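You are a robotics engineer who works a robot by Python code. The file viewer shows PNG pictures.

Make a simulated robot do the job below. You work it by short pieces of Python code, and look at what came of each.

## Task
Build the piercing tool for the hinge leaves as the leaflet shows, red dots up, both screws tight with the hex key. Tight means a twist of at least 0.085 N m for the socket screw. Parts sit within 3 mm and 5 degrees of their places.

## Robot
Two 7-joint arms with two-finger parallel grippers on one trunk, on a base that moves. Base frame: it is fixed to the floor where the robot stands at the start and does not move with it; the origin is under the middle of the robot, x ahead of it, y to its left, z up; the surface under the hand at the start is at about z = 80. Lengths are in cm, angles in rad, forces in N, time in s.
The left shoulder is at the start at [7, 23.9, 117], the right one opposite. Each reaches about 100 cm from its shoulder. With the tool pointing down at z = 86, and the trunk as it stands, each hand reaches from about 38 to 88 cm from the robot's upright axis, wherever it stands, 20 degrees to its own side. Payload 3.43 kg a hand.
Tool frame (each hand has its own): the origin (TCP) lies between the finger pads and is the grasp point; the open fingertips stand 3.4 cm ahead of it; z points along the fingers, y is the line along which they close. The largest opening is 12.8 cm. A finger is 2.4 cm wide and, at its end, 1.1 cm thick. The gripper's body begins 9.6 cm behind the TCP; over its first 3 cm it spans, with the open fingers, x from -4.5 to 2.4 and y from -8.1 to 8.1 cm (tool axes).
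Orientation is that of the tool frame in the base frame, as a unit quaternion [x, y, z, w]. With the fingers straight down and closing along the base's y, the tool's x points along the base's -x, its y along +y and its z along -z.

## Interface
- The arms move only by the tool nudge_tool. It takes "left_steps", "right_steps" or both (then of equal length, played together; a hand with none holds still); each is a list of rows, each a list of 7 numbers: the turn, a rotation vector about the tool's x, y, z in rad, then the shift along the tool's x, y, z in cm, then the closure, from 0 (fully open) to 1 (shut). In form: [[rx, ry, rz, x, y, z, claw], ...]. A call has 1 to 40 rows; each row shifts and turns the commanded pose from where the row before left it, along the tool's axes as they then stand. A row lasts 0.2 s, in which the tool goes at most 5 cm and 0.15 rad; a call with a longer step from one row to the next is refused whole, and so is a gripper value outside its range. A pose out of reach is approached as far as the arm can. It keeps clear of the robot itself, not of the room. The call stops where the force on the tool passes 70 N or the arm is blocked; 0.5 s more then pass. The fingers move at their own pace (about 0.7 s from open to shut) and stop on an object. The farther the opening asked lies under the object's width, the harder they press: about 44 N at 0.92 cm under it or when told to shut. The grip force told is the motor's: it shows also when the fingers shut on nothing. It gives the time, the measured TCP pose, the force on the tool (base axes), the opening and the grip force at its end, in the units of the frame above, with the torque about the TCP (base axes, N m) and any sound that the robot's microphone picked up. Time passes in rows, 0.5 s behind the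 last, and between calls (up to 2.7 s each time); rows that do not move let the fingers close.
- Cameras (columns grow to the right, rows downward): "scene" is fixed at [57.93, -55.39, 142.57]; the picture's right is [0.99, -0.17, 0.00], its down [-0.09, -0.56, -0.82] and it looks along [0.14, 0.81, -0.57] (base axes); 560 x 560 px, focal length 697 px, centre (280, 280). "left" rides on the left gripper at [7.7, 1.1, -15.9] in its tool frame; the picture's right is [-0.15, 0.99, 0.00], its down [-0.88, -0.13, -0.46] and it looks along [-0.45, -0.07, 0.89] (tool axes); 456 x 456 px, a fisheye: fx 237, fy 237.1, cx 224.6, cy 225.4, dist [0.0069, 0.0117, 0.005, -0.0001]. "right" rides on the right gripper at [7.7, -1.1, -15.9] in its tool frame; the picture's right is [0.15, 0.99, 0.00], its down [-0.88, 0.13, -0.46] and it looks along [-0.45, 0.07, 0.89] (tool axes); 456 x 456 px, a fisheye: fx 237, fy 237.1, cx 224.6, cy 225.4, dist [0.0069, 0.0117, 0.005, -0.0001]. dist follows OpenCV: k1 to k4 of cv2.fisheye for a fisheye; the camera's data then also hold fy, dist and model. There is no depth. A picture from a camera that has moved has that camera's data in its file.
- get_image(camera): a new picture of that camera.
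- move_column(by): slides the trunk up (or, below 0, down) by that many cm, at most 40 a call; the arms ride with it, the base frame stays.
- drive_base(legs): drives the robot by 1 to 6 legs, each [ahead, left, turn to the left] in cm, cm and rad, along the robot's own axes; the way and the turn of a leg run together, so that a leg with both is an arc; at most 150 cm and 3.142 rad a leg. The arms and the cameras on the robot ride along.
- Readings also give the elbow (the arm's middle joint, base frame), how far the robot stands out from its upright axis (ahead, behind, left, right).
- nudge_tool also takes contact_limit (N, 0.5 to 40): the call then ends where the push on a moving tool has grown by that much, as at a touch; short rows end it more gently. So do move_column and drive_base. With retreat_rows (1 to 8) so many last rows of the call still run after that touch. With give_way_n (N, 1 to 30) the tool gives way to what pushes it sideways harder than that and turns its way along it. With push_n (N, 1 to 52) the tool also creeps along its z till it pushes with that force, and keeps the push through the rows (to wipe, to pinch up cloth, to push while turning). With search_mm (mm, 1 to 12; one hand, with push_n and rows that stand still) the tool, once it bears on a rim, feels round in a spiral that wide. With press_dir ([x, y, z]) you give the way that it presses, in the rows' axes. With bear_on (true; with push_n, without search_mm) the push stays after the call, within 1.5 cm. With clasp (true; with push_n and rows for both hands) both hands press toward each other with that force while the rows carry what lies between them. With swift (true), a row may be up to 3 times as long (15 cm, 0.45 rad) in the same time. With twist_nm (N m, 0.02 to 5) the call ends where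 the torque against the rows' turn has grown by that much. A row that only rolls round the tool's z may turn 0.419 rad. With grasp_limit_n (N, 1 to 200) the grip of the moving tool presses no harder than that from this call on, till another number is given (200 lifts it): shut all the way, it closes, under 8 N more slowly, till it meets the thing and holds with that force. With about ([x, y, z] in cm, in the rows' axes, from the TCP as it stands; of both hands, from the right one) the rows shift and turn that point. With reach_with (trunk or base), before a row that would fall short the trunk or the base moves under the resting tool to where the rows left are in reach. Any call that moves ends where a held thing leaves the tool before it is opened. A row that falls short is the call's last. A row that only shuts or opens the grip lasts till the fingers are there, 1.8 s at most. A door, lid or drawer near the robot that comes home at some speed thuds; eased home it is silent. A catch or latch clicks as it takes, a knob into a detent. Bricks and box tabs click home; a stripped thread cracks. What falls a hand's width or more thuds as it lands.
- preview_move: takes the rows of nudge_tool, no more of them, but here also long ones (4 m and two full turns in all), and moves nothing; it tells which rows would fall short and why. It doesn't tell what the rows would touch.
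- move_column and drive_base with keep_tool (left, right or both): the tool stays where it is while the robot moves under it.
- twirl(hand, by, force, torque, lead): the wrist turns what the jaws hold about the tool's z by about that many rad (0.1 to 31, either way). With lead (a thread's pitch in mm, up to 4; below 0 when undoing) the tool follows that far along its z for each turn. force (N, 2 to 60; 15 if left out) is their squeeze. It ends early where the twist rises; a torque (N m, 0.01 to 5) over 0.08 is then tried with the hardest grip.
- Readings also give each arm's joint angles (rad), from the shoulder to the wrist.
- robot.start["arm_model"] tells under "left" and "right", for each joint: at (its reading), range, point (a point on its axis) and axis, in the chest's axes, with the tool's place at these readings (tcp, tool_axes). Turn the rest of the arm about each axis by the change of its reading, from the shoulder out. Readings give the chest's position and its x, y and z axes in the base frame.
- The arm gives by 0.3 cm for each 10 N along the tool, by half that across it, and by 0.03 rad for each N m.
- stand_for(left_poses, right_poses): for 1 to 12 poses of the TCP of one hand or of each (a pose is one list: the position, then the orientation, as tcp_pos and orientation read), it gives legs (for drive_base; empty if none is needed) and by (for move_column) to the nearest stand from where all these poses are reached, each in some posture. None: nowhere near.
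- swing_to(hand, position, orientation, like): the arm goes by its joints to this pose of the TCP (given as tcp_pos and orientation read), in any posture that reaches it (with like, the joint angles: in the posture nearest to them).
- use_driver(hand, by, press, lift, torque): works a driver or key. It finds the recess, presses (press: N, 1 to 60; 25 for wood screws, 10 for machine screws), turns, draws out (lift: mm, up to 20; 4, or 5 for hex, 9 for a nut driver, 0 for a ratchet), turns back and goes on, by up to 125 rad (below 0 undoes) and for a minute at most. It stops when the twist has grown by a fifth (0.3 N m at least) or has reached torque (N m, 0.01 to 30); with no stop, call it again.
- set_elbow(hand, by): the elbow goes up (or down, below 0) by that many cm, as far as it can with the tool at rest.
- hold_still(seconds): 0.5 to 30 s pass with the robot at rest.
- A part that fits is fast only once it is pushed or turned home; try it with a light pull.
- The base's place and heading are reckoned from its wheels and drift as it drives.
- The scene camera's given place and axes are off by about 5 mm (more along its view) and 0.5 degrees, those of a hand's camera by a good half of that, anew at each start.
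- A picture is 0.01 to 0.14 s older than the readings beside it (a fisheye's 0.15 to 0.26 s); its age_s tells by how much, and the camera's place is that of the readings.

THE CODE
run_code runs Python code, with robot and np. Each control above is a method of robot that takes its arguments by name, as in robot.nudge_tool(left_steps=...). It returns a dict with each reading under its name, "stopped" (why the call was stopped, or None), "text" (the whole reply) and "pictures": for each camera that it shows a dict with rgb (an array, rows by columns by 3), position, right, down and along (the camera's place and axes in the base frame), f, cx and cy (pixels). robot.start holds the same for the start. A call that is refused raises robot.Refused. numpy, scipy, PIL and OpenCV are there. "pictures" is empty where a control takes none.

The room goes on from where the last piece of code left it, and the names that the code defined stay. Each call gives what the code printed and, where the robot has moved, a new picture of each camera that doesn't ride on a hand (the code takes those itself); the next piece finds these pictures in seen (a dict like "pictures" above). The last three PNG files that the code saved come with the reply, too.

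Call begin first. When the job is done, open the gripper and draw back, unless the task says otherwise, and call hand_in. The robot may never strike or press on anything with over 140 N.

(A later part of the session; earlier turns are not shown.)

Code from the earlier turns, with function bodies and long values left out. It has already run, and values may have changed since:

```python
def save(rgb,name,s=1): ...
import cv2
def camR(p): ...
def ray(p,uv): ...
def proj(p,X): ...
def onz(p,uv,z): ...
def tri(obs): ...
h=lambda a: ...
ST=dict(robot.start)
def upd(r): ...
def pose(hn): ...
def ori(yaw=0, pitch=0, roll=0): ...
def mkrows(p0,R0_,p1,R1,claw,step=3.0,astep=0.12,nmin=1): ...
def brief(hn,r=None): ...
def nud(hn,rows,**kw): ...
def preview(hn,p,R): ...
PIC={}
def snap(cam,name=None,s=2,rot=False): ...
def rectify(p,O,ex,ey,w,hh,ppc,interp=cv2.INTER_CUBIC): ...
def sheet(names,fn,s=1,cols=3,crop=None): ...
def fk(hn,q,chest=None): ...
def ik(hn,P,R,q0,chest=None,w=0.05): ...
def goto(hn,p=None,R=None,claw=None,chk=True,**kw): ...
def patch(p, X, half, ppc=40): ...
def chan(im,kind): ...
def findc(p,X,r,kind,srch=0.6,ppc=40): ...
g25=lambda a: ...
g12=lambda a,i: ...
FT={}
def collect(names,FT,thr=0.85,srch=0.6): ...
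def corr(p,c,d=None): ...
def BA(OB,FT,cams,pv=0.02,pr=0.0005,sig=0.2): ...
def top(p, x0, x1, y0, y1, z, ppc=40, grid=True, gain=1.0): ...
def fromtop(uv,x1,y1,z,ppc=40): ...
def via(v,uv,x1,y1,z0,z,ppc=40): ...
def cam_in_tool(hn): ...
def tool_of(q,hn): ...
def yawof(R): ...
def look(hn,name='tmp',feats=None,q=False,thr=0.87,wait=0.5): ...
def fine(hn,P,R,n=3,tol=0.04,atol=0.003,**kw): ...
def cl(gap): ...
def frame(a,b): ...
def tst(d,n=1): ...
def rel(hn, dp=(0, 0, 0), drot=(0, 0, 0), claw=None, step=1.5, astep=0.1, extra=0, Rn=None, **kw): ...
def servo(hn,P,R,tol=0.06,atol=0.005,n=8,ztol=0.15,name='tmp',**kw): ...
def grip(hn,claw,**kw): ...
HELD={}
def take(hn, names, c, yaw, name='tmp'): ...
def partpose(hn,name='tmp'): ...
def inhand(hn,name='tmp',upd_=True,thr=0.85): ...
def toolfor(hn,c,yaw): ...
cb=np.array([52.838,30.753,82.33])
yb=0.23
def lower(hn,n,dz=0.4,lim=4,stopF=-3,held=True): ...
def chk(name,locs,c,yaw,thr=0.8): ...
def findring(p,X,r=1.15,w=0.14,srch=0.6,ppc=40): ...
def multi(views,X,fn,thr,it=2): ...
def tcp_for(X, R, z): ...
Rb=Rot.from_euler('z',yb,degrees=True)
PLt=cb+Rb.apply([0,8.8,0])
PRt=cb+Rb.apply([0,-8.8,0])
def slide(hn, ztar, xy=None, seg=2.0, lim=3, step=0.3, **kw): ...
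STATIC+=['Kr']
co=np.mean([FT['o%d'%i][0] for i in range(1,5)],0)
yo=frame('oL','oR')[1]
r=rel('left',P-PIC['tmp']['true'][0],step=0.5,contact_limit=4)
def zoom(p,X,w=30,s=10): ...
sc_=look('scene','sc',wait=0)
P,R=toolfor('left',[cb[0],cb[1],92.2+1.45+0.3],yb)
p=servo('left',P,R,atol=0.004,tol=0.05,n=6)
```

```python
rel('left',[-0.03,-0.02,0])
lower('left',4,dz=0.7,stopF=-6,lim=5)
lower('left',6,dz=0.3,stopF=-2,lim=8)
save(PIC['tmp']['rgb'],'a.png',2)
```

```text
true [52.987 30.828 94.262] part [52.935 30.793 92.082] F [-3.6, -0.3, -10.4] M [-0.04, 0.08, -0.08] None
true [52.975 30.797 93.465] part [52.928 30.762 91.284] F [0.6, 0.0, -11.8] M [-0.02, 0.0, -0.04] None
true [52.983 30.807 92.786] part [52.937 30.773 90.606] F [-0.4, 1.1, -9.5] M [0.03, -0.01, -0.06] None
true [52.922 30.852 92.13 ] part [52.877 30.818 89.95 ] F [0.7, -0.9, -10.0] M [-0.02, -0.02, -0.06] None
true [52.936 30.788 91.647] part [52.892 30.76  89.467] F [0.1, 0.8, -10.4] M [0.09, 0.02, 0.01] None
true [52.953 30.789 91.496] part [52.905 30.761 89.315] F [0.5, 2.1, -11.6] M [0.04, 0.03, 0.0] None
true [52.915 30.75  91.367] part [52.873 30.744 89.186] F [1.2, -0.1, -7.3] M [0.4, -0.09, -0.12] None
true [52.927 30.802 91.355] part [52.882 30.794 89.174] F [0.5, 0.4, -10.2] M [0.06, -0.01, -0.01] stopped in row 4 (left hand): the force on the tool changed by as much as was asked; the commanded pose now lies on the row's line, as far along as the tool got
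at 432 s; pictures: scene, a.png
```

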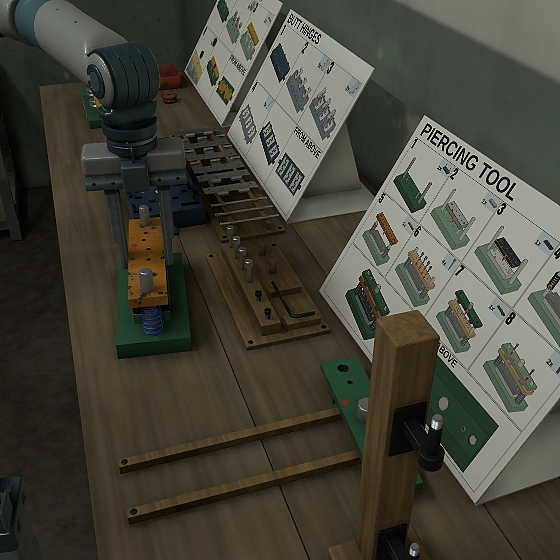

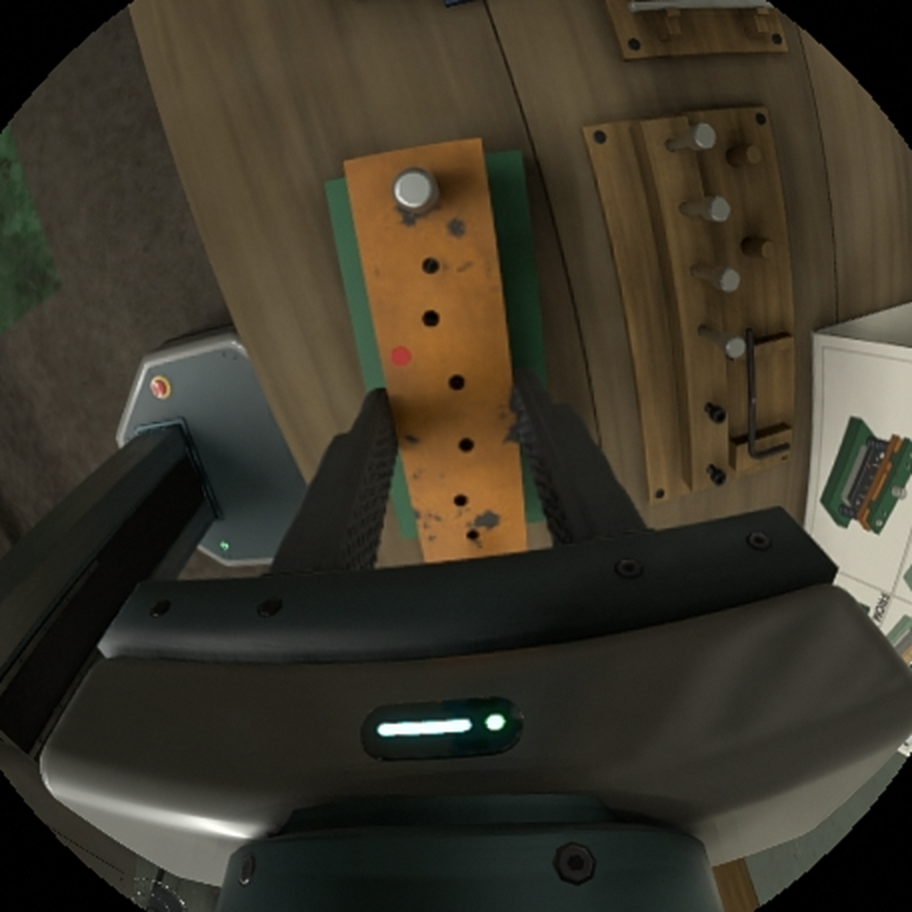

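```python
rel('left',[0,0,-0.25],extra=4); brief('left')
grip('left',cl(6.6))
rel('left',[0,0,6],step=1,contact_limit=6); brief('left')
OLOC=HELD['left']['loc']
STATIC.remove('Kr')
for n,P,R in [('d0',[53,27,97.3],ori(-90)),('d1',[54,21,97.3],ori(-90)),('d2',[60,31,97.3],ori(0)),('d3',[53,36,97.3],ori(85))]:
    goto('left',P,R); look('left',n)
OH={}
for n in ['osL','o1','o2','o3','o4','r3']:
    OH[n]=multi(['d0','d1','d2','d3'],np.array([cb[0],cb[1],89.18])+Rb.apply(OLOC[n]),lambda p,X:findc(p,X,FT[n][1],FT[n][2],.35),.88)
save(np.vstack([top(PIC[v],48,58,18,44,89.18,gain=1.3) for v in ['d0','d1','d2','d3']]),'t1.png')
```

```text
left t 432.9 p [52.89 30.69 91.37] z [-0.001  0.001 -1.   ] yaw -89.76 F [-0.7, 0.0, -0.5] M [0.01, -0.05, 0.05] gap 5.01 gf 44.6 stop None
left t 435.5 p [52.82 30.85 91.42] z [-0.001  0.001 -1.   ] yaw -89.76 F [0.4, 0.4, 0.2] M [-0.01, 0.02, 0.0] gap 6.59 gf 0.2 stop None
left t 438.5 p [52.81 30.72 97.18] z [-0.001  0.001 -1.   ] yaw -89.76 F [-0.3, 0.9, 0.1] M [0.0, -0.04, -0.03] gap 6.59 gf 0.1 stop None
left t 439.5 p [53.01 27.16 97.09] z [-0.001  0.001 -1.   ] yaw -89.76 F [-0.5, -0.7, 0.3] M [-0.01, -0.01, 0.03] gap 6.59 gf 0.0 stop None
d0 n 12 rms 0.14 read [53.04 27.15 97.08] true [53.043 27.157 97.08 ] z [-0.001  0.002 -1.   ] yaw -89.74
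left t 441.3 p [53.81 20.97 97.55] z [ 0.006 -0.    -1.   ] yaw -90.16 F [-0.4, -0.1, 0.4] M [0.01, 0.02, -0.01] gap 6.59 gf 0.0 stop None
d1 n 6 rms 0.04 read [53.82 20.96 97.55] true [53.955 20.87  97.675] z [ 0.006  0.    -1.   ] yaw -90.18
left t 445.1 p [60.42 30.69 97.13] z [-0.008  0.004 -1.   ] yaw 0.11 F [0.6, 0.7, -0.4] M [0.01, 0.0, 0.03] gap 6.59 gf 0.1 stop None
d2 n 7 rms 0.17 read [60.41 30.7  97.14] true [60.341 30.809 97.191] z [-0.003  0.005 -1.   ] yaw 0.08
left t 448.7 p [52.96 36.11 97.14] z [ 0.004 -0.002 -1.   ] yaw 85.06 F [-0.2, 0.5, 0.0] M [-0.01, 0.02, 0.01] gap 6.59 gf 0.0 stop None
d3 n 7 rms 0.08 read [52.96 36.12 97.19] true [52.852 36.186 97.27 ] z [ 0.003 -0.003 -1.   ] yaw 84.96
[52.914 36.921 89.266] [('d0', 0.98, 0.1), ('d1', 0.98, 0.2), ('d2', 0.97, 0.0), ('d3', 0.98, 0.2)]
[52.605 34.925 89.222] [('d0', 0.99, 0.0), ('d1', 0.99, 0.1), ('d2', 0.99, 0.1), ('d3', 0.98, 0.2)]
[53.223 32.22  89.198] [('d0', 0.99, 0.1), ('d1', 0.99, 0.1), ('d2', 0.99, 0.0), ('d3', 0.99, 0.2)]
[53.236 29.42  89.235] [('d0', 0.99, 0.1), ('d1', 0.99, 0.1), ('d2', 0.99, 0.1), ('d3', 0.99, 0.2)]
[52.637 26.711 89.168] [('d0', 0.99, 0.2), ('d1', 0.99, 0.1), ('d2', 0.99, 0.1), ('d3', 0.99, 0.1)]
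[51.232 33.624 89.313] [('d0', 0.97, 0.0), ('d1', 0.97, 0.3), ('d2', 0.97, 0.1), ('d3', 0.97, 0.3)]
at 449 s; pictures: scene, t1.png
```

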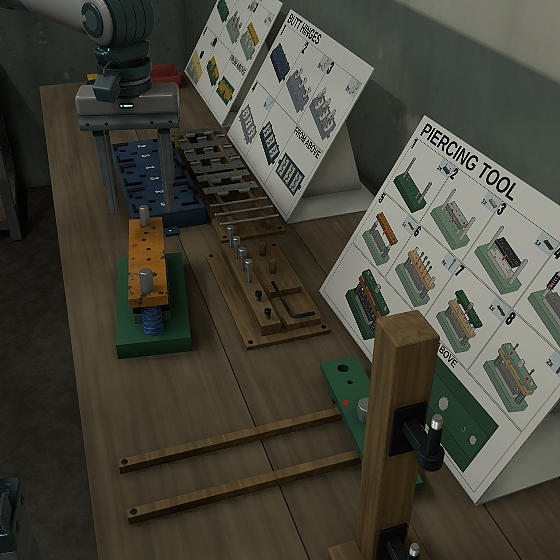

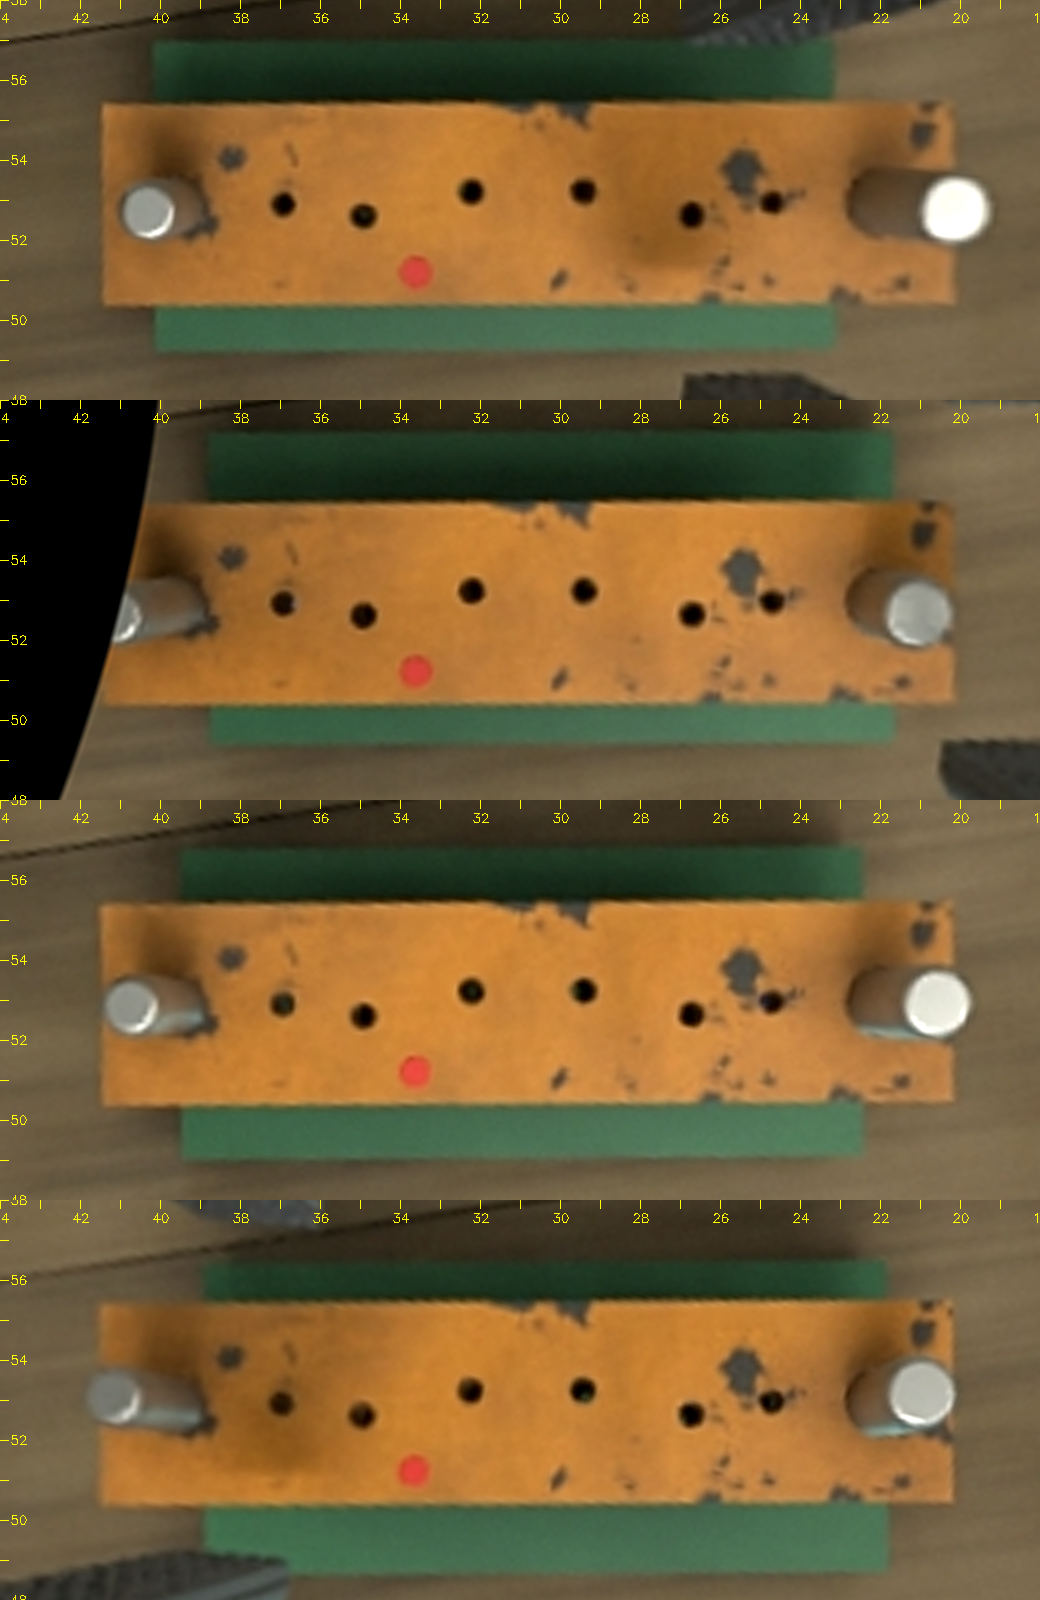

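```python
for n in ['osL','o1','o2','o3','o4']: OH[n][2]=89.21; FT['O'+n]=[OH[n].copy(),FT[n][1],FT[n][2]]
FT['Or']=[OH['r3'].copy(),.4,'red']
STATIC+=['OosL','Oo1','Oo2','Oo3','Oo4','Or']
U={'u1':np.array([65.914,41.827,86.03]),'u2':np.array([66.434,38.345,86.03]),'u3':np.array([66.947,34.871,86.03]),'u4':np.array([67.451,31.408,86.03])}
def pickpunch(n):
    R=ori(-81.5); X=U[n]
    goto('left',tcp_for(X,R,98),R,claw=cl(2.4),q=True)
    goto('left',tcp_for(X,R,91.2),R,q=True)
    servo('left',tcp_for(X,R,90.6),R,tol=0.08,atol=0.004)
    r=rel('left',[0,0,-2.1],step=0.5,contact_limit=4); assert not r['stopped']
    p=servo('left',tcp_for(X,R,88.45),R,tol=0.05,atol=0.006,ztol=0.1,name='g0')
    STATIC.remove(n)
    grip('left',cl(1.5),grasp_limit_n=15)
    grip('left',1.0,grasp_limit_n=15)
    look('left','g1')
    r=rel('left',[0,0,2.4],step=0.4); brief('left')
    rel('left',[0,0,3],step=1)
    look('left','g2'); 
    return p['true']
goto('left',[60,36,99],ori(0))
g=pickpunch('u1')
sc_=look('scene','sc',wait=0)
t,Rt=PIC['g2']['true']
sheet([zoom(PIC['g0'],g[0]+[0,0,-4],40,8),zoom(PIC['g1'],g[0]+[0,0,-4],40,8),zoom(PIC['g2'],t+[0,0,-4],40,8),zoom(sc_,t+[0,0,-5],40,8)],'b.png',1,2)
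```

```text
left t 452.3 p [59.96 36.21 98.96] z [-0.002 -0.004 -1.   ] yaw -0.11 F [0.4, -0.1, 0.2] M [0.03, 0.01, -0.01] gap 6.59 gf 0.0 stop None
servo 2 n 9 true [66.005 41.796 90.501] err [-0.032  0.04   0.099] aerr [ 0.003 -0.     0.001]
servo 2 n 8 true [65.998 41.797 88.456] err [-0.024  0.038 -0.006] aerr [0.004 0.    0.001]
left t 464.0 p [65.85 41.68 88.5 ] z [-0.004 -0.002 -1.   ] yaw -81.56 F [-0.3, -0.8, 0.6] M [0.02, 0.02, -0.01] gap 1.54 gf 0.0 stop None
left t 465.2 p [65.83 41.72 88.5 ] z [ 0.006 -0.002 -1.   ] yaw -81.65 F [-0.2, 0.6, -0.6] M [-0.03, 0.0, 0.03] gap 1.07 gf 21.1 stop None
g1 n 6 rms 0.22 read [65.83 41.71 88.5 ] true [66.002 41.762 88.474] z [ 0.006 -0.003 -1.   ] yaw -81.51
left t 467.4 p [65.89 41.62 90.77] z [ 0.006 -0.002 -1.   ] yaw -81.65 F [-0.1, 0.1, 0.0] M [-0.01, 0.04, -0.02] gap 1.07 gf 21.3 stop None
g2 n 10 rms 0.15 read [65.87 41.62 93.67] true [66.009 41.699 93.746] z [ 0.007 -0.002 -1.   ] yaw -81.52
at 469 s; pictures: scene, b.png
```

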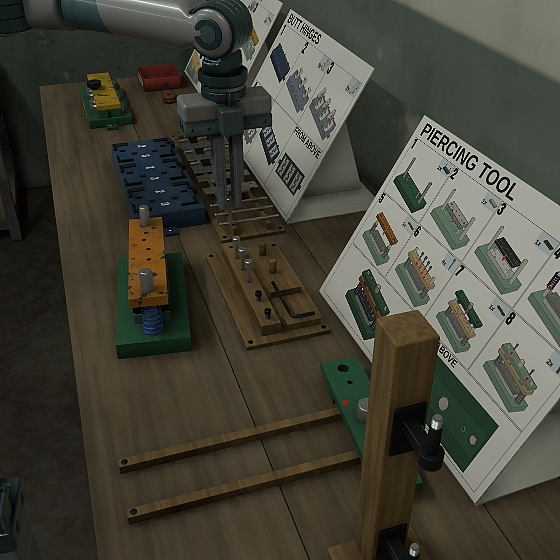

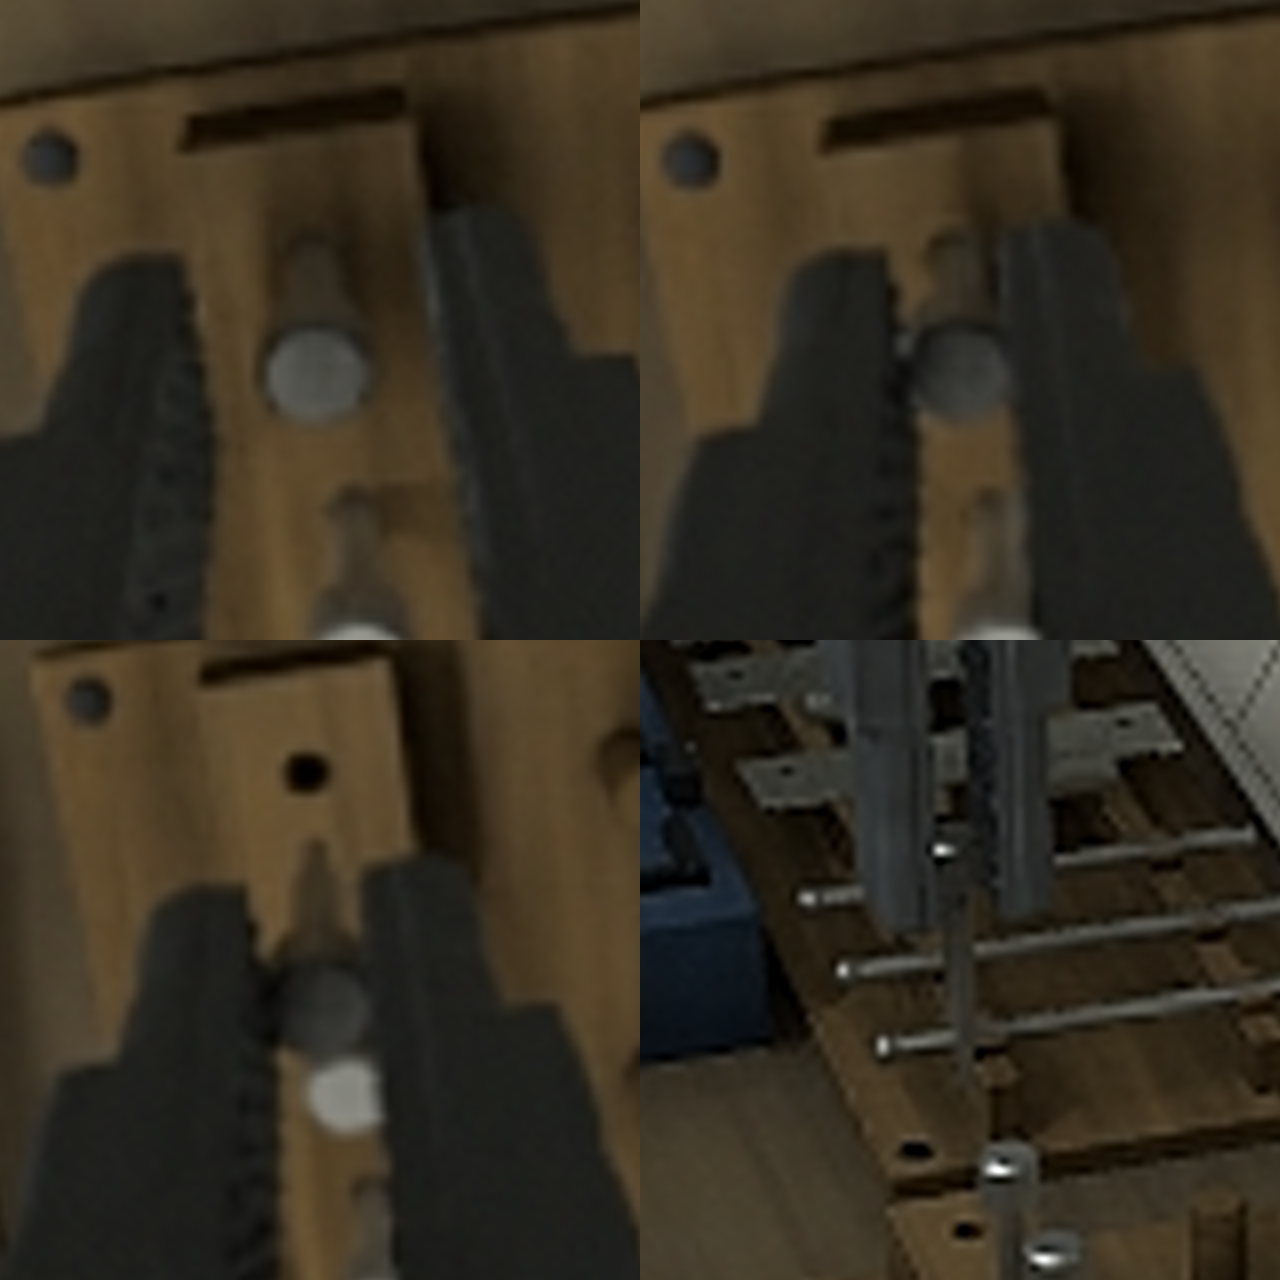

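```python
def tozoom(p,X,uvz,w,s): return proj(p,X)+(np.array(uvz,float)-w*s)/s
t,Rt=PIC['g2']['true']
tipL=tozoom(PIC['g2'],t+[0,0,-4],(317,846-640),40,8); tipS=tozoom(sc_,t+[0,0,-5],(967-640,1085-640),40,8)
X,res=tri([(PIC['g2'],tipL),(sc_,tipS)]); print('tip',X,res,'in tool',Rt.inv().apply(X-t))
for z in [82.0,82.2,82.4]: print(findc(PIC['g2'],[65.9,41.8,z],.3,'dark',.5))
Y,s_=findc(sc_,[65.9,41.8,82.2],.3,'dark',.5); Y2,_=findc(PIC['g2'],[65.9,41.8,82.2],.3,'dark',.5)
print(s_,tri([(sc_,proj(sc_,Y)),(PIC['g2'],proj(PIC['g2'],Y2))]))
t1,R1=PIC['g1']['true']
print('head in tool',R1.inv().apply(U['u1']-t1), 'hole in tool',R1.inv().apply(np.r_[Y2[:2],80.6]-t1))
```

```text
tip [66.044 41.796 85.851] [array([0., 0.]), array([-0.,  0.])] in tool [ 0.118 -0.005  7.895]
(array([65.959, 41.732, 82.   ]), 0.9800189733505249)
(array([65.956, 41.786, 82.2  ]), 0.9811056852340698)
(array([65.954, 41.841, 82.4  ]), 0.9809277653694153)
0.9651234745979309 (array([65.938, 41.847, 82.419]), [array([ 0.1, -0. ]), array([-0.1, -0. ])])
head in tool [ 0.086 -0.091  2.443] hole in tool [ 0.059 -0.084  7.874]
at 469 s; pictures: none, as the robot has not moved
```

```python
def placepunch(hole,tip):
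    R=ori(-90); H=OH[hole]; tip=np.array(tip)
    P=H+[0,0,0.35]-R.apply(tip)
    t=pose('left')[0]; rel('left',[0,0,max(0.1,102.5-t[2])],step=2)
    goto('left',[P[0],P[1],102.5],R,q=True,step=2)
    goto('left',P+[0,0,1],R,q=True,step=1.5)
    servo('left',P,R,tol=0.045,atol=0.004,n=10,name='g3')
    ok=slide('left',H[2]+0.25+3.4,P,seg=1.2,lim=3,step=0.2)
    sc_=look('scene','sc',wait=0)
    sheet([zoom(PIC['g3'],H,40,8),zoom(PIC['tmp'],H,40,8),zoom(sc_,H,40,8)],'b.png',1,3)
    return ok
placepunch('o1',[0.08,-0.06,7.88])
```

```text
servo 10 n 11 true [52.72  34.745 97.468] err [-0.055  0.1   -0.028] aerr [ 0.002 -0.003  0.004]
at [52.717 34.752 97.473] F [0.6, 0.1, -0.2] M [0.04, 0.03, -0.03] gap 1.07
at [52.619 34.888 96.243] F [-0.7, 1.2, -0.6] M [0.01, 0.0, -0.01] gap 1.07
at [52.727 34.939 95.086] F [-0.2, -1.6, 0.3] M [-0.1, 0.04, -0.02] gap 1.07
at [52.71  34.888 93.857] F [0.5, -0.9, -0.2] M [-0.02, 0.03, 0.01] gap 1.07
at [52.603 34.826 92.816] F [2.4, 0.2, 2.0] M [0.0, -0.12, 0.01] gap 1.07
at 494 s; pictures: scene, b.png
```

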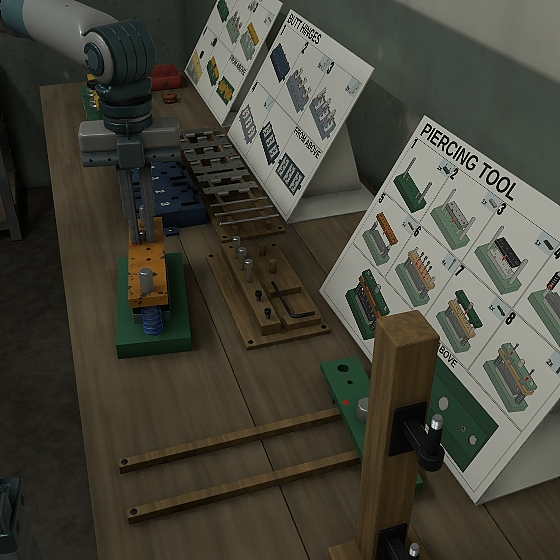

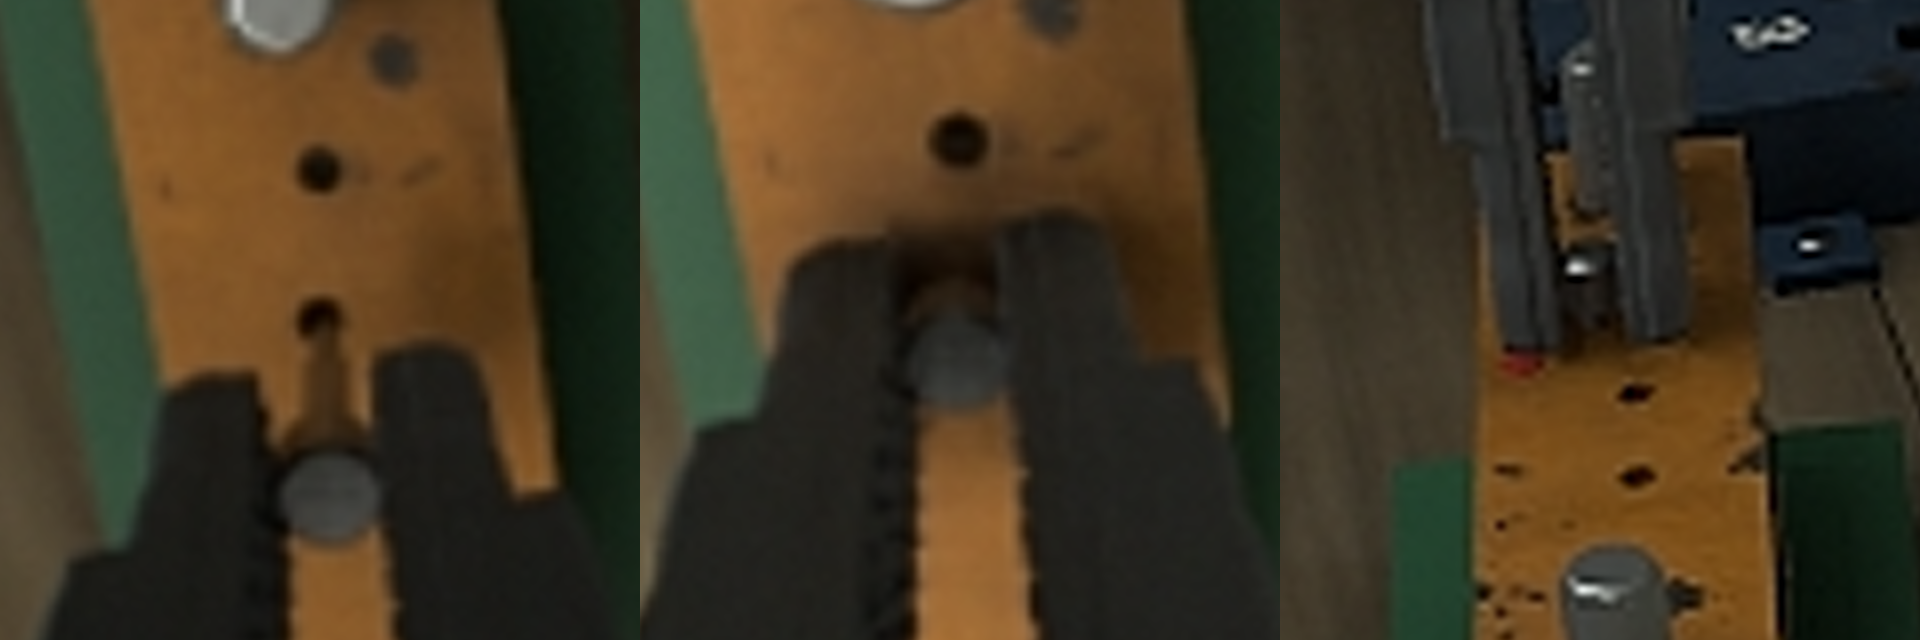

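```python
r=rel('left',[0.05,0,-0.12],step=0.1,contact_limit=3,extra=3); brief('left')
grip('left',cl(2.4))
rel('left',[0,0,4.5],step=1,contact_limit=5); look('left','e0')
rel('left',[0,-8,0.5],step=2); look('left','e1')
sc_=look('scene','sc',wait=0)
H=OH['o1']
X=multi(['e0','e1'],H+[0,0,.7],lambda p,X:findc(p,X,.52,'brightb',.5),.7)
sheet([zoom(PIC['e0'],H,40,8),zoom(PIC['e1'],H,40,8),zoom(sc_,H,40,8)],'b.png',1,3)
```

```text
left t 495.6 p [52.65 34.92 92.71] z [-0.003 -0.003 -1.   ] yaw -90.32 F [0.0, -0.1, -0.8] M [0.02, -0.08, 0.02] gap 1.07 gf 21.3 stop stopped in row 3 (left hand): the force on the tool changed by as much as was asked; the commanded pose now lies on the row's line, as far along as the tool got
left t 496.4 p [52.65 34.94 92.73] z [-0.003 -0.003 -1.   ] yaw -90.32 F [0.1, -0.3, -1.1] M [-0.05, 0.01, 0.02] gap 2.36 gf 0.0 stop None
e0 n 13 rms 0.13 read [52.63 34.65 97.09] true [52.666 34.714 97.177] z [-0.002 -0.001 -1.   ] yaw -90.24
e1 n 14 rms 0.10 read [52.87 26.75 97.82] true [52.789 26.852 97.811] z [-0.003 -0.001 -1.   ] yaw -90.29
[52.495 34.931 90.211] [('e0', 0.9, 0.8), ('e1', 0.99, 0.8)]
at 501 s; pictures: scene, b.png
```

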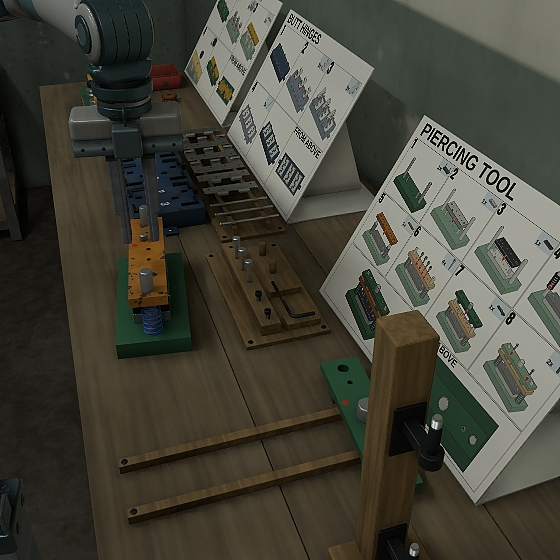

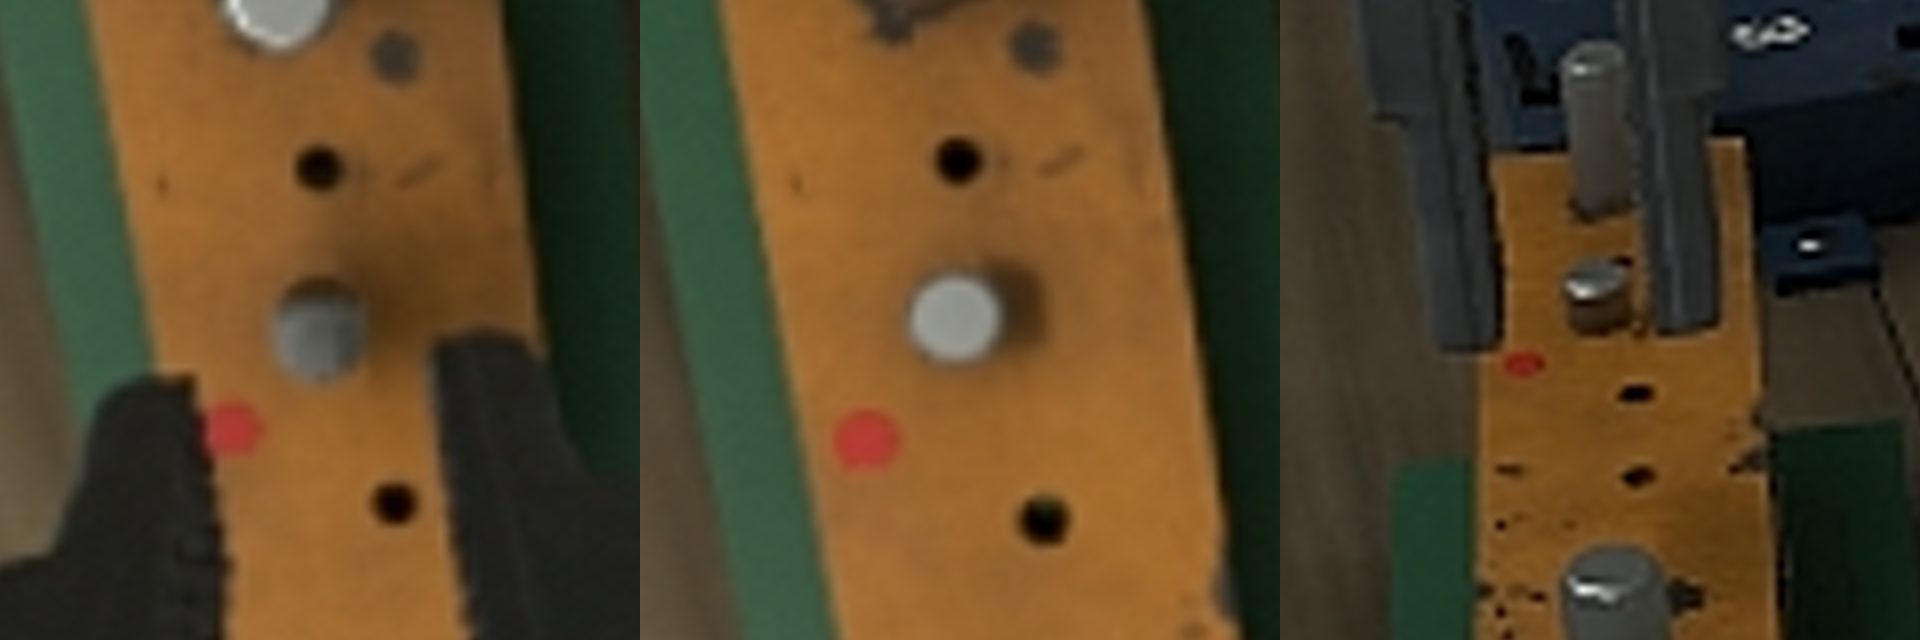

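```python
o,d=ray(sc_,tozoom(sc_,H,(317,276),40,8)); print('head top',o+d*(34.925-o[1])/d[1])
STATIC.remove('Oo1')
def dopunch(n,hole):
    pickpunch(n)
    t1,R1=PIC['g1']['true']
    Y2,s2=findc(PIC['g2'],[U[n][0],U[n][1],82.42],.3,'dark',.5)
    hd=R1.inv().apply(U[n]-t1); hl=R1.inv().apply(np.r_[Y2[:2],80.6]-t1); print('head',hd,'hole',hl,s2)
    tip=np.array([(hl[0]+hd[0])/2+.01,-0.06,hl[2]])
    STATIC.remove('O'+hole)
    return placepunch(hole,tip)
print(dopunch('u2','o2'))
```

```text
head top [52.651 34.925 90.139]
servo 3 n 9 true [66.516 38.279 90.562] err [-0.022  0.075  0.038] aerr [-0.003  0.002  0.   ]
servo 3 n 9 true [66.509 38.309 88.469] err [-0.015  0.045 -0.019] aerr [-0.004  0.002  0.   ]
left t 513.4 p [66.51 38.28 88.57] z [-0.001 -0.004 -1.   ] yaw -81.56 F [0.2, 0.3, -0.5] M [0.01, 0.01, -0.03] gap 1.45 gf 0.0 stop None
left t 514.4 p [66.52 38.29 88.57] z [-0.004 -0.005 -1.   ] yaw -81.56 F [0.5, -0.2, 0.3] M [0.01, 0.02, 0.01] gap 1.09 gf 14.6 stop None
g1 n 7 rms 0.17 read [66.52 38.29 88.57] true [66.57  38.395 88.487] z [-0.003 -0.004 -1.   ] yaw -81.51
left t 516.5 p [66.47 38.47 90.79] z [-0.002 -0.006 -1.   ] yaw -81.49 F [-0.1, 0.0, -0.1] M [0.02, 0.03, 0.02] gap 1.09 gf 15.0 stop None
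g2 n 10 rms 0.13 read [66.35 38.31 93.75] true [66.555 38.443 93.857] z [-0.001 -0.004 -1.   ] yaw -81.48
head [-0.02  -0.134  2.457] hole [ 0.039 -0.076  7.887] 0.9723714590072632
servo 7 n 11 true [53.309 32.225 97.49 ] err [-0.026 -0.025 -0.043] aerr [-0.003  0.001  0.001]
at [53.309 32.219 97.49 ] F [0.4, 0.4, -0.1] M [0.03, 0.01, 0.0] gap 1.09
at [53.326 32.177 96.282] F [-0.5, 1.1, 0.0] M [0.03, -0.03, -0.03] gap 1.09
at [53.298 32.066 95.062] F [0.7, -0.2, -0.6] M [0.05, -0.02, -0.03] gap 1.09
STOP at [53.364 32.114 94.389] F [-2.2, -1.0, -0.8] stopped in row 7 (left hand): the force on the tool changed 
False
at 538 s; pictures: scene, b.png
```

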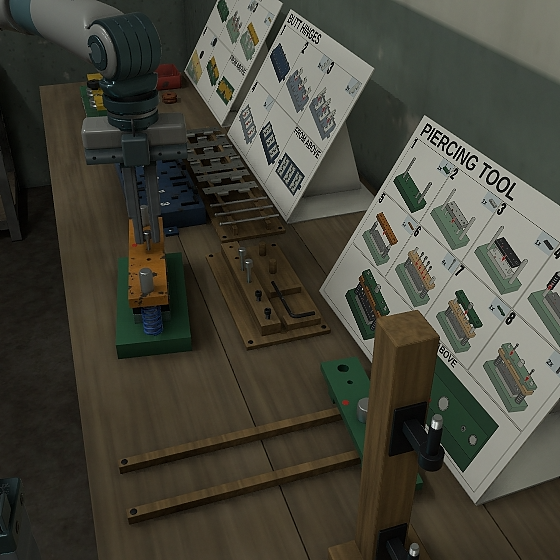

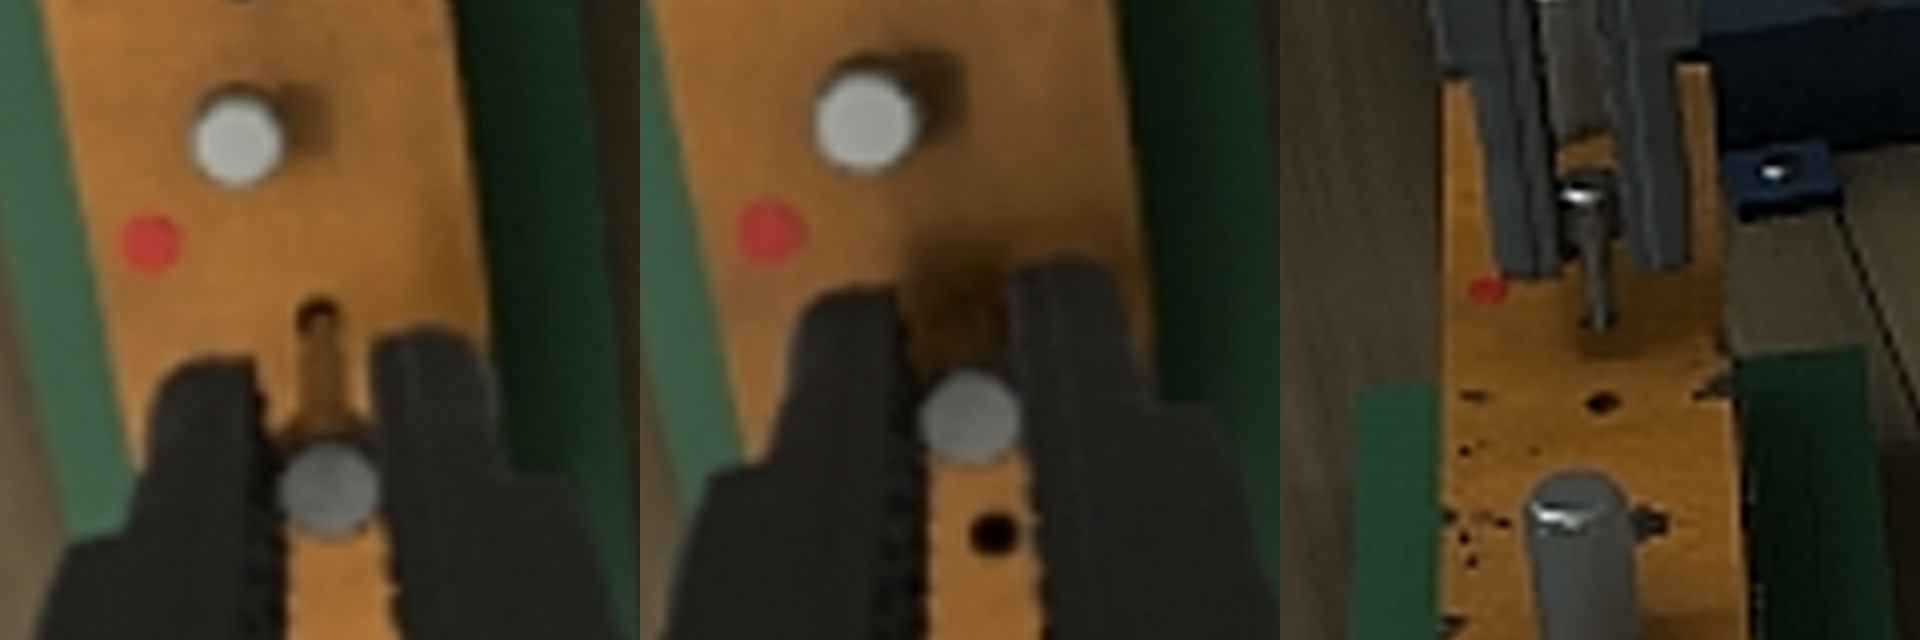

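```python
def feed(hn,ztar,xy,seg=0.8,lim=3.5,step=0.2,F0=(0,0,0),maxstop=3,**kw):
    ns=0
    for it in range(14):
        p=look(hn,q=True,wait=0.8,**kw); t=p['true'][0]; F=np.array(ST[hn+'_wrist_force'])-F0
        print('at',t,'F',F,'M',ST[hn+'_moment'],'gap',ST[hn+'_finger_gap'])
        dz=max(ztar-t[2],-seg)
        if dz>-0.1: return True
        if ns>=maxstop or F[2]>4: return False
        e=(np.array(xy)[:2]-t[:2])*0.5+np.where(abs(F[:2])>1.0,F[:2]*0.02,0)
        e=np.clip(e,-.1,.1)
        r=rel(hn,[e[0],e[1],dz],step=step,contact_limit=lim)
        if r['stopped']: ns+=1; print(' stop')
    return False
feed('left',92.8,[53.283,32.20])
```

```text
at [53.37  32.168 94.421] F [-3.7 -0.6 -0.6] M [-0.07, 0.13, 0.03] gap 1.09
at [53.331 32.152 93.641] F [0.1 0.6 0.1] M [-0.01, 0.04, -0.03] gap 1.09
at [53.227 32.194 92.817] F [-0.1  0.1  1.8] M [-0.04, 0.0, 0.02] gap 1.09
at 543 s; pictures: scene
```

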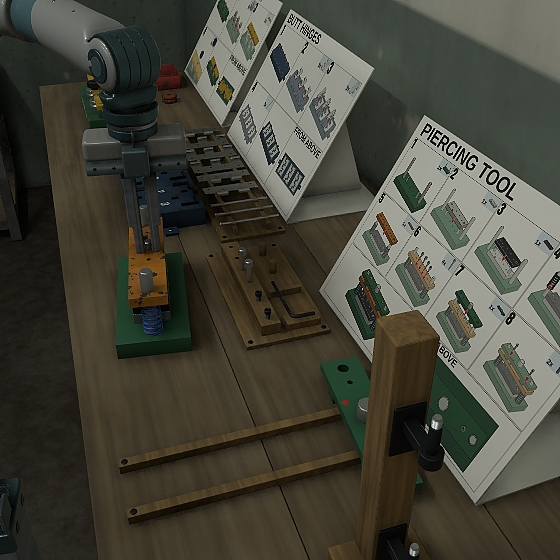

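```python
def letgo():
    grip('left',cl(2.4))
    rel('left',[0,0,4.5],step=1,contact_limit=5); look('left','e0')
letgo()
def placepunch(hole,tip):
    R=ori(-90); H=OH[hole]; tip=np.array(tip)
    P=H+[0,0,0.35]-R.apply(tip)
    t=pose('left')[0]; rel('left',[0,0,max(0.1,102.5-t[2])],step=2)
    goto('left',[P[0],P[1],102.5],R,q=True,step=2)
    goto('left',P+[0,0,1],R,q=True,step=1.5)
    servo('left',P,R,tol=0.045,atol=0.004,n=10,name='g3')
    ok=feed('left',92.8,P)
    sc_=look('scene','sc',wait=0)
    sheet([zoom(PIC['g3'],H,40,8),zoom(PIC['tmp'],H,40,8),zoom(sc_,H,40,8)],'b.png',1,3)
    return ok
print(dopunch('u3','o3'))
```

```text
left t 544.0 p [53.21 32.22 92.79] z [ 0.001 -0.001 -1.   ] yaw -90.08 F [0.1, 1.0, 2.3] M [0.04, -0.07, 0.02] gap 2.4 gf 0.1 stop None
e0 n 12 rms 0.12 read [53.09 32.21 97.49] true [53.099 32.329 97.446] z [ 0.001  0.002 -1.   ] yaw -90.10
servo 1 n 10 true [66.967 34.906 90.688] err [ 0.039 -0.026 -0.088] aerr [-0.002  0.001 -0.002]
servo 1 n 8 true [66.997 34.88  88.527] err [ 0.01  -0.    -0.077] aerr [-0.003 -0.001 -0.001]
left t 555.0 p [67.03 34.8  88.63] z [-0.003  0.003 -1.   ] yaw -81.33 F [-0.1, 0.5, 0.7] M [-0.02, 0.0, 0.02] gap 1.48 gf 0.1 stop None
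left t 556.0 p [67.03 34.78 88.63] z [-0.002  0.001 -1.   ] yaw -81.33 F [0.6, -0.7, -0.5] M [-0.02, -0.02, 0.01] gap 1.08 gf 14.8 stop None
g1 n 7 rms 0.23 read [67.03 34.78 88.63] true [67.022 34.862 88.543] z [-0.003  0.003 -1.   ] yaw -81.43
left t 558.2 p [66.74 34.79 90.91] z [-0.002  0.001 -1.   ] yaw -81.40 F [-0.3, -0.3, 0.2] M [0.03, 0.02, 0.02] gap 1.08 gf 14.5 stop None
g2 n 10 rms 0.23 read [66.94 34.88 93.91] true [66.98  34.799 94.001] z [-0.002  0.002 -1.   ] yaw -81.43
head [ 0.011 -0.066  2.514] hole [ 0.046 -0.006  7.944] 0.9843048453330994
servo 4 n 10 true [53.295 29.362 97.548] err [ 0.001  0.019 -0.044] aerr [ 0.001 -0.     0.003]
at [53.287 29.358 97.544] F [ 0.   0.2 -0.3] M [0.01, 0.02, 0.02] gap 1.08
at [53.326 29.437 96.745] F [-0.2  0.2  0.1] M [0.01, 0.01, 0.0] gap 1.08
at [53.366 29.492 95.894] F [0.1 0.1 0.1] M [-0.01, 0.01, 0.02] gap 1.08
at [53.248 29.406 95.169] F [ 0.2  0.3 -0.8] M [-0.04, -0.03, -0.01] gap 1.08
at [53.26  29.405 94.372] F [0.7 0.1 0.1] M [0.04, -0.02, 0.01] gap 1.08
at [53.183 29.316 93.532] F [2.5 1.  0.1] M [0.06, -0.1, 0.02] gap 1.08
at [53.326 29.388 92.846] F [-1.3  1.2  1.1] M [0.02, 0.05, -0.02] gap 1.08
True
at 583 s; pictures: scene, b.png
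```

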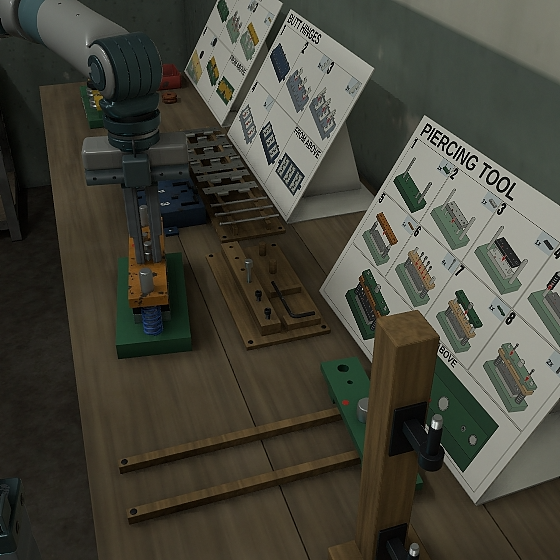

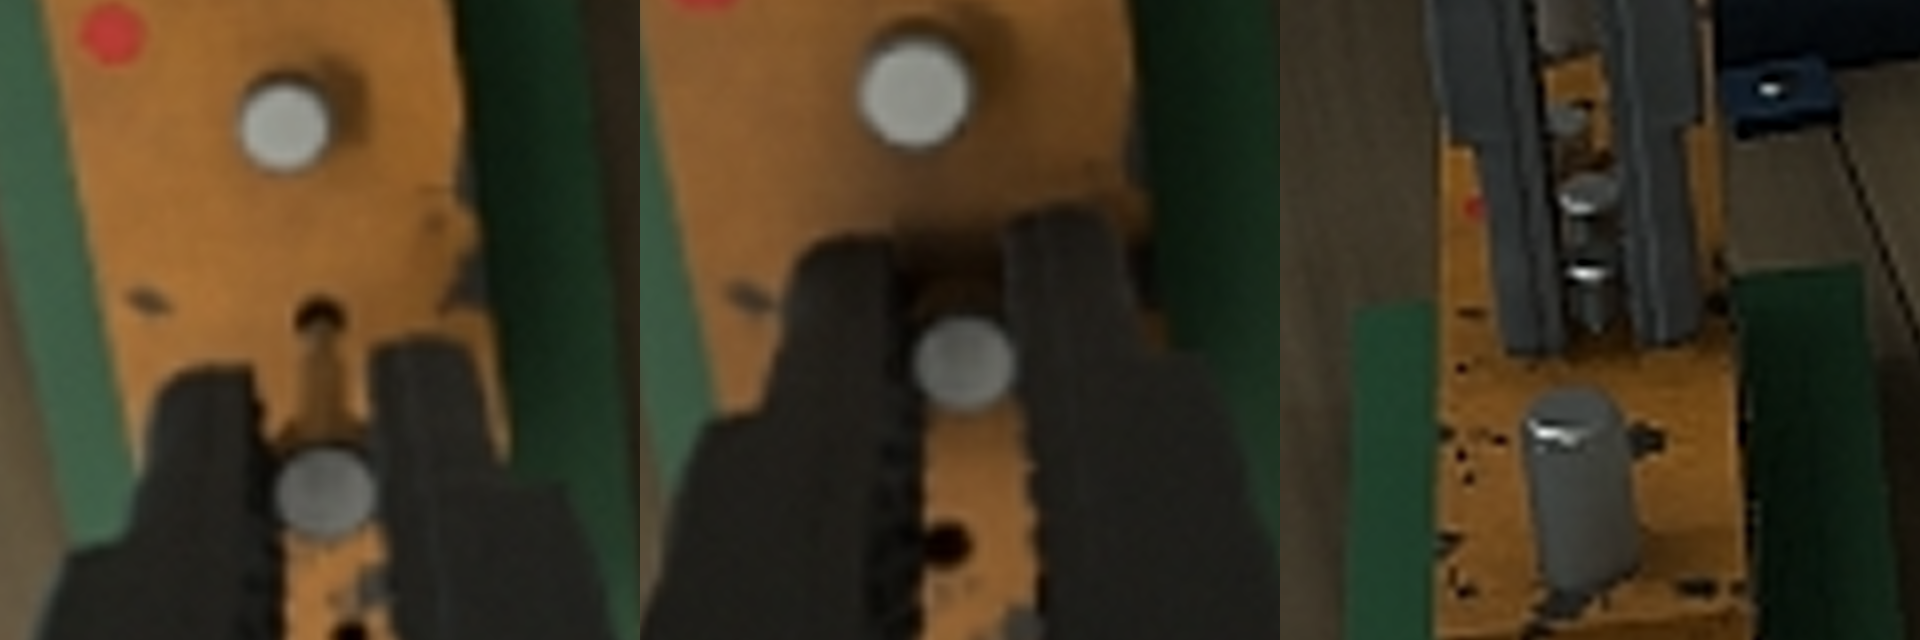

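```python
letgo()
print(dopunch('u4','o4'))
```

```text
left t 584.4 p [53.3  29.47 92.86] z [-0.003  0.    -1.   ] yaw -90.16 F [0.3, -0.9, 0.5] M [-0.01, 0.02, -0.02] gap 2.42 gf 0.0 stop None
e0 n 11 rms 0.10 read [53.22 29.28 97.26] true [53.192 29.421 97.231] z [-0.003  0.001 -1.   ] yaw -90.21
servo 5 n 9 true [67.517 31.39  90.624] err [-0.006  0.027 -0.024] aerr [-0.002  0.001  0.   ]
servo 2 n 8 true [67.519 31.396 88.429] err [-0.009  0.021  0.021] aerr [0.001 0.001 0.   ]
left t 601.2 p [67.31 31.4  88.33] z [-0.002  0.001 -1.   ] yaw -81.49 F [0.5, 0.6, -1.6] M [0.01, 0.01, -0.02] gap 1.46 gf 0.1 stop None
left t 602.2 p [67.49 31.2  88.33] z [-0.004  0.001 -1.   ] yaw -81.56 F [-0.5, 0.5, 0.0] M [0.0, -0.03, 0.02] gap 1.09 gf 18.2 stop None
g1 n 6 rms 0.17 read [67.49 31.2  88.33] true [67.541 31.319 88.435] z [-0.003  0.002 -1.   ] yaw -81.52
left t 604.3 p [67.46 31.38 90.75] z [-0.004  0.001 -1.   ] yaw -81.56 F [-0.3, 0.6, -0.1] M [-0.02, 0.0, -0.02] gap 1.09 gf 17.5 stop None
g2 n 8 rms 0.10 read [67.62 31.41 93.99] true [67.602 31.389 94.032] z [-0.004  0.003 -1.   ] yaw -81.53
head [ 0.094 -0.069  2.405] hole [ 0.122 -0.022  7.835] 0.9799330830574036
servo 3 n 8 true [52.72  26.627 97.343] err [-0.023 -0.034  0.052] aerr [ 0.001 -0.002 -0.003]
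at [52.717 26.627 97.343] F [-0.9  0.   0.2] M [-0.01, -0.04, 0.0] gap 1.09
at [52.737 26.485 96.62 ] F [ 0.1  0.1 -0.4] M [-0.01, -0.02, 0.01] gap 1.09
at [52.778 26.643 95.832] F [-0.4 -0.4  0.2] M [0.02, -0.01, 0.03] gap 1.09
at [52.687 26.617 95.009] F [ 0.8  0.  -0.1] M [0.0, 0.03, 0.0] gap 1.09
at [52.74  26.587 94.141] F [-0.4  0.9 -1. ] M [0.0, 0.06, 0.03] gap 1.09
at [52.725 26.627 93.298] F [0.6 0.3 0.3] M [0.02, 0.03, 0.02] gap 1.09
at [52.699 26.604 92.857] F [ 0.4 -0.1 -0.3] M [-0.04, -0.01, 0.03] gap 1.09
True
at 628 s; pictures: scene, b.png
```

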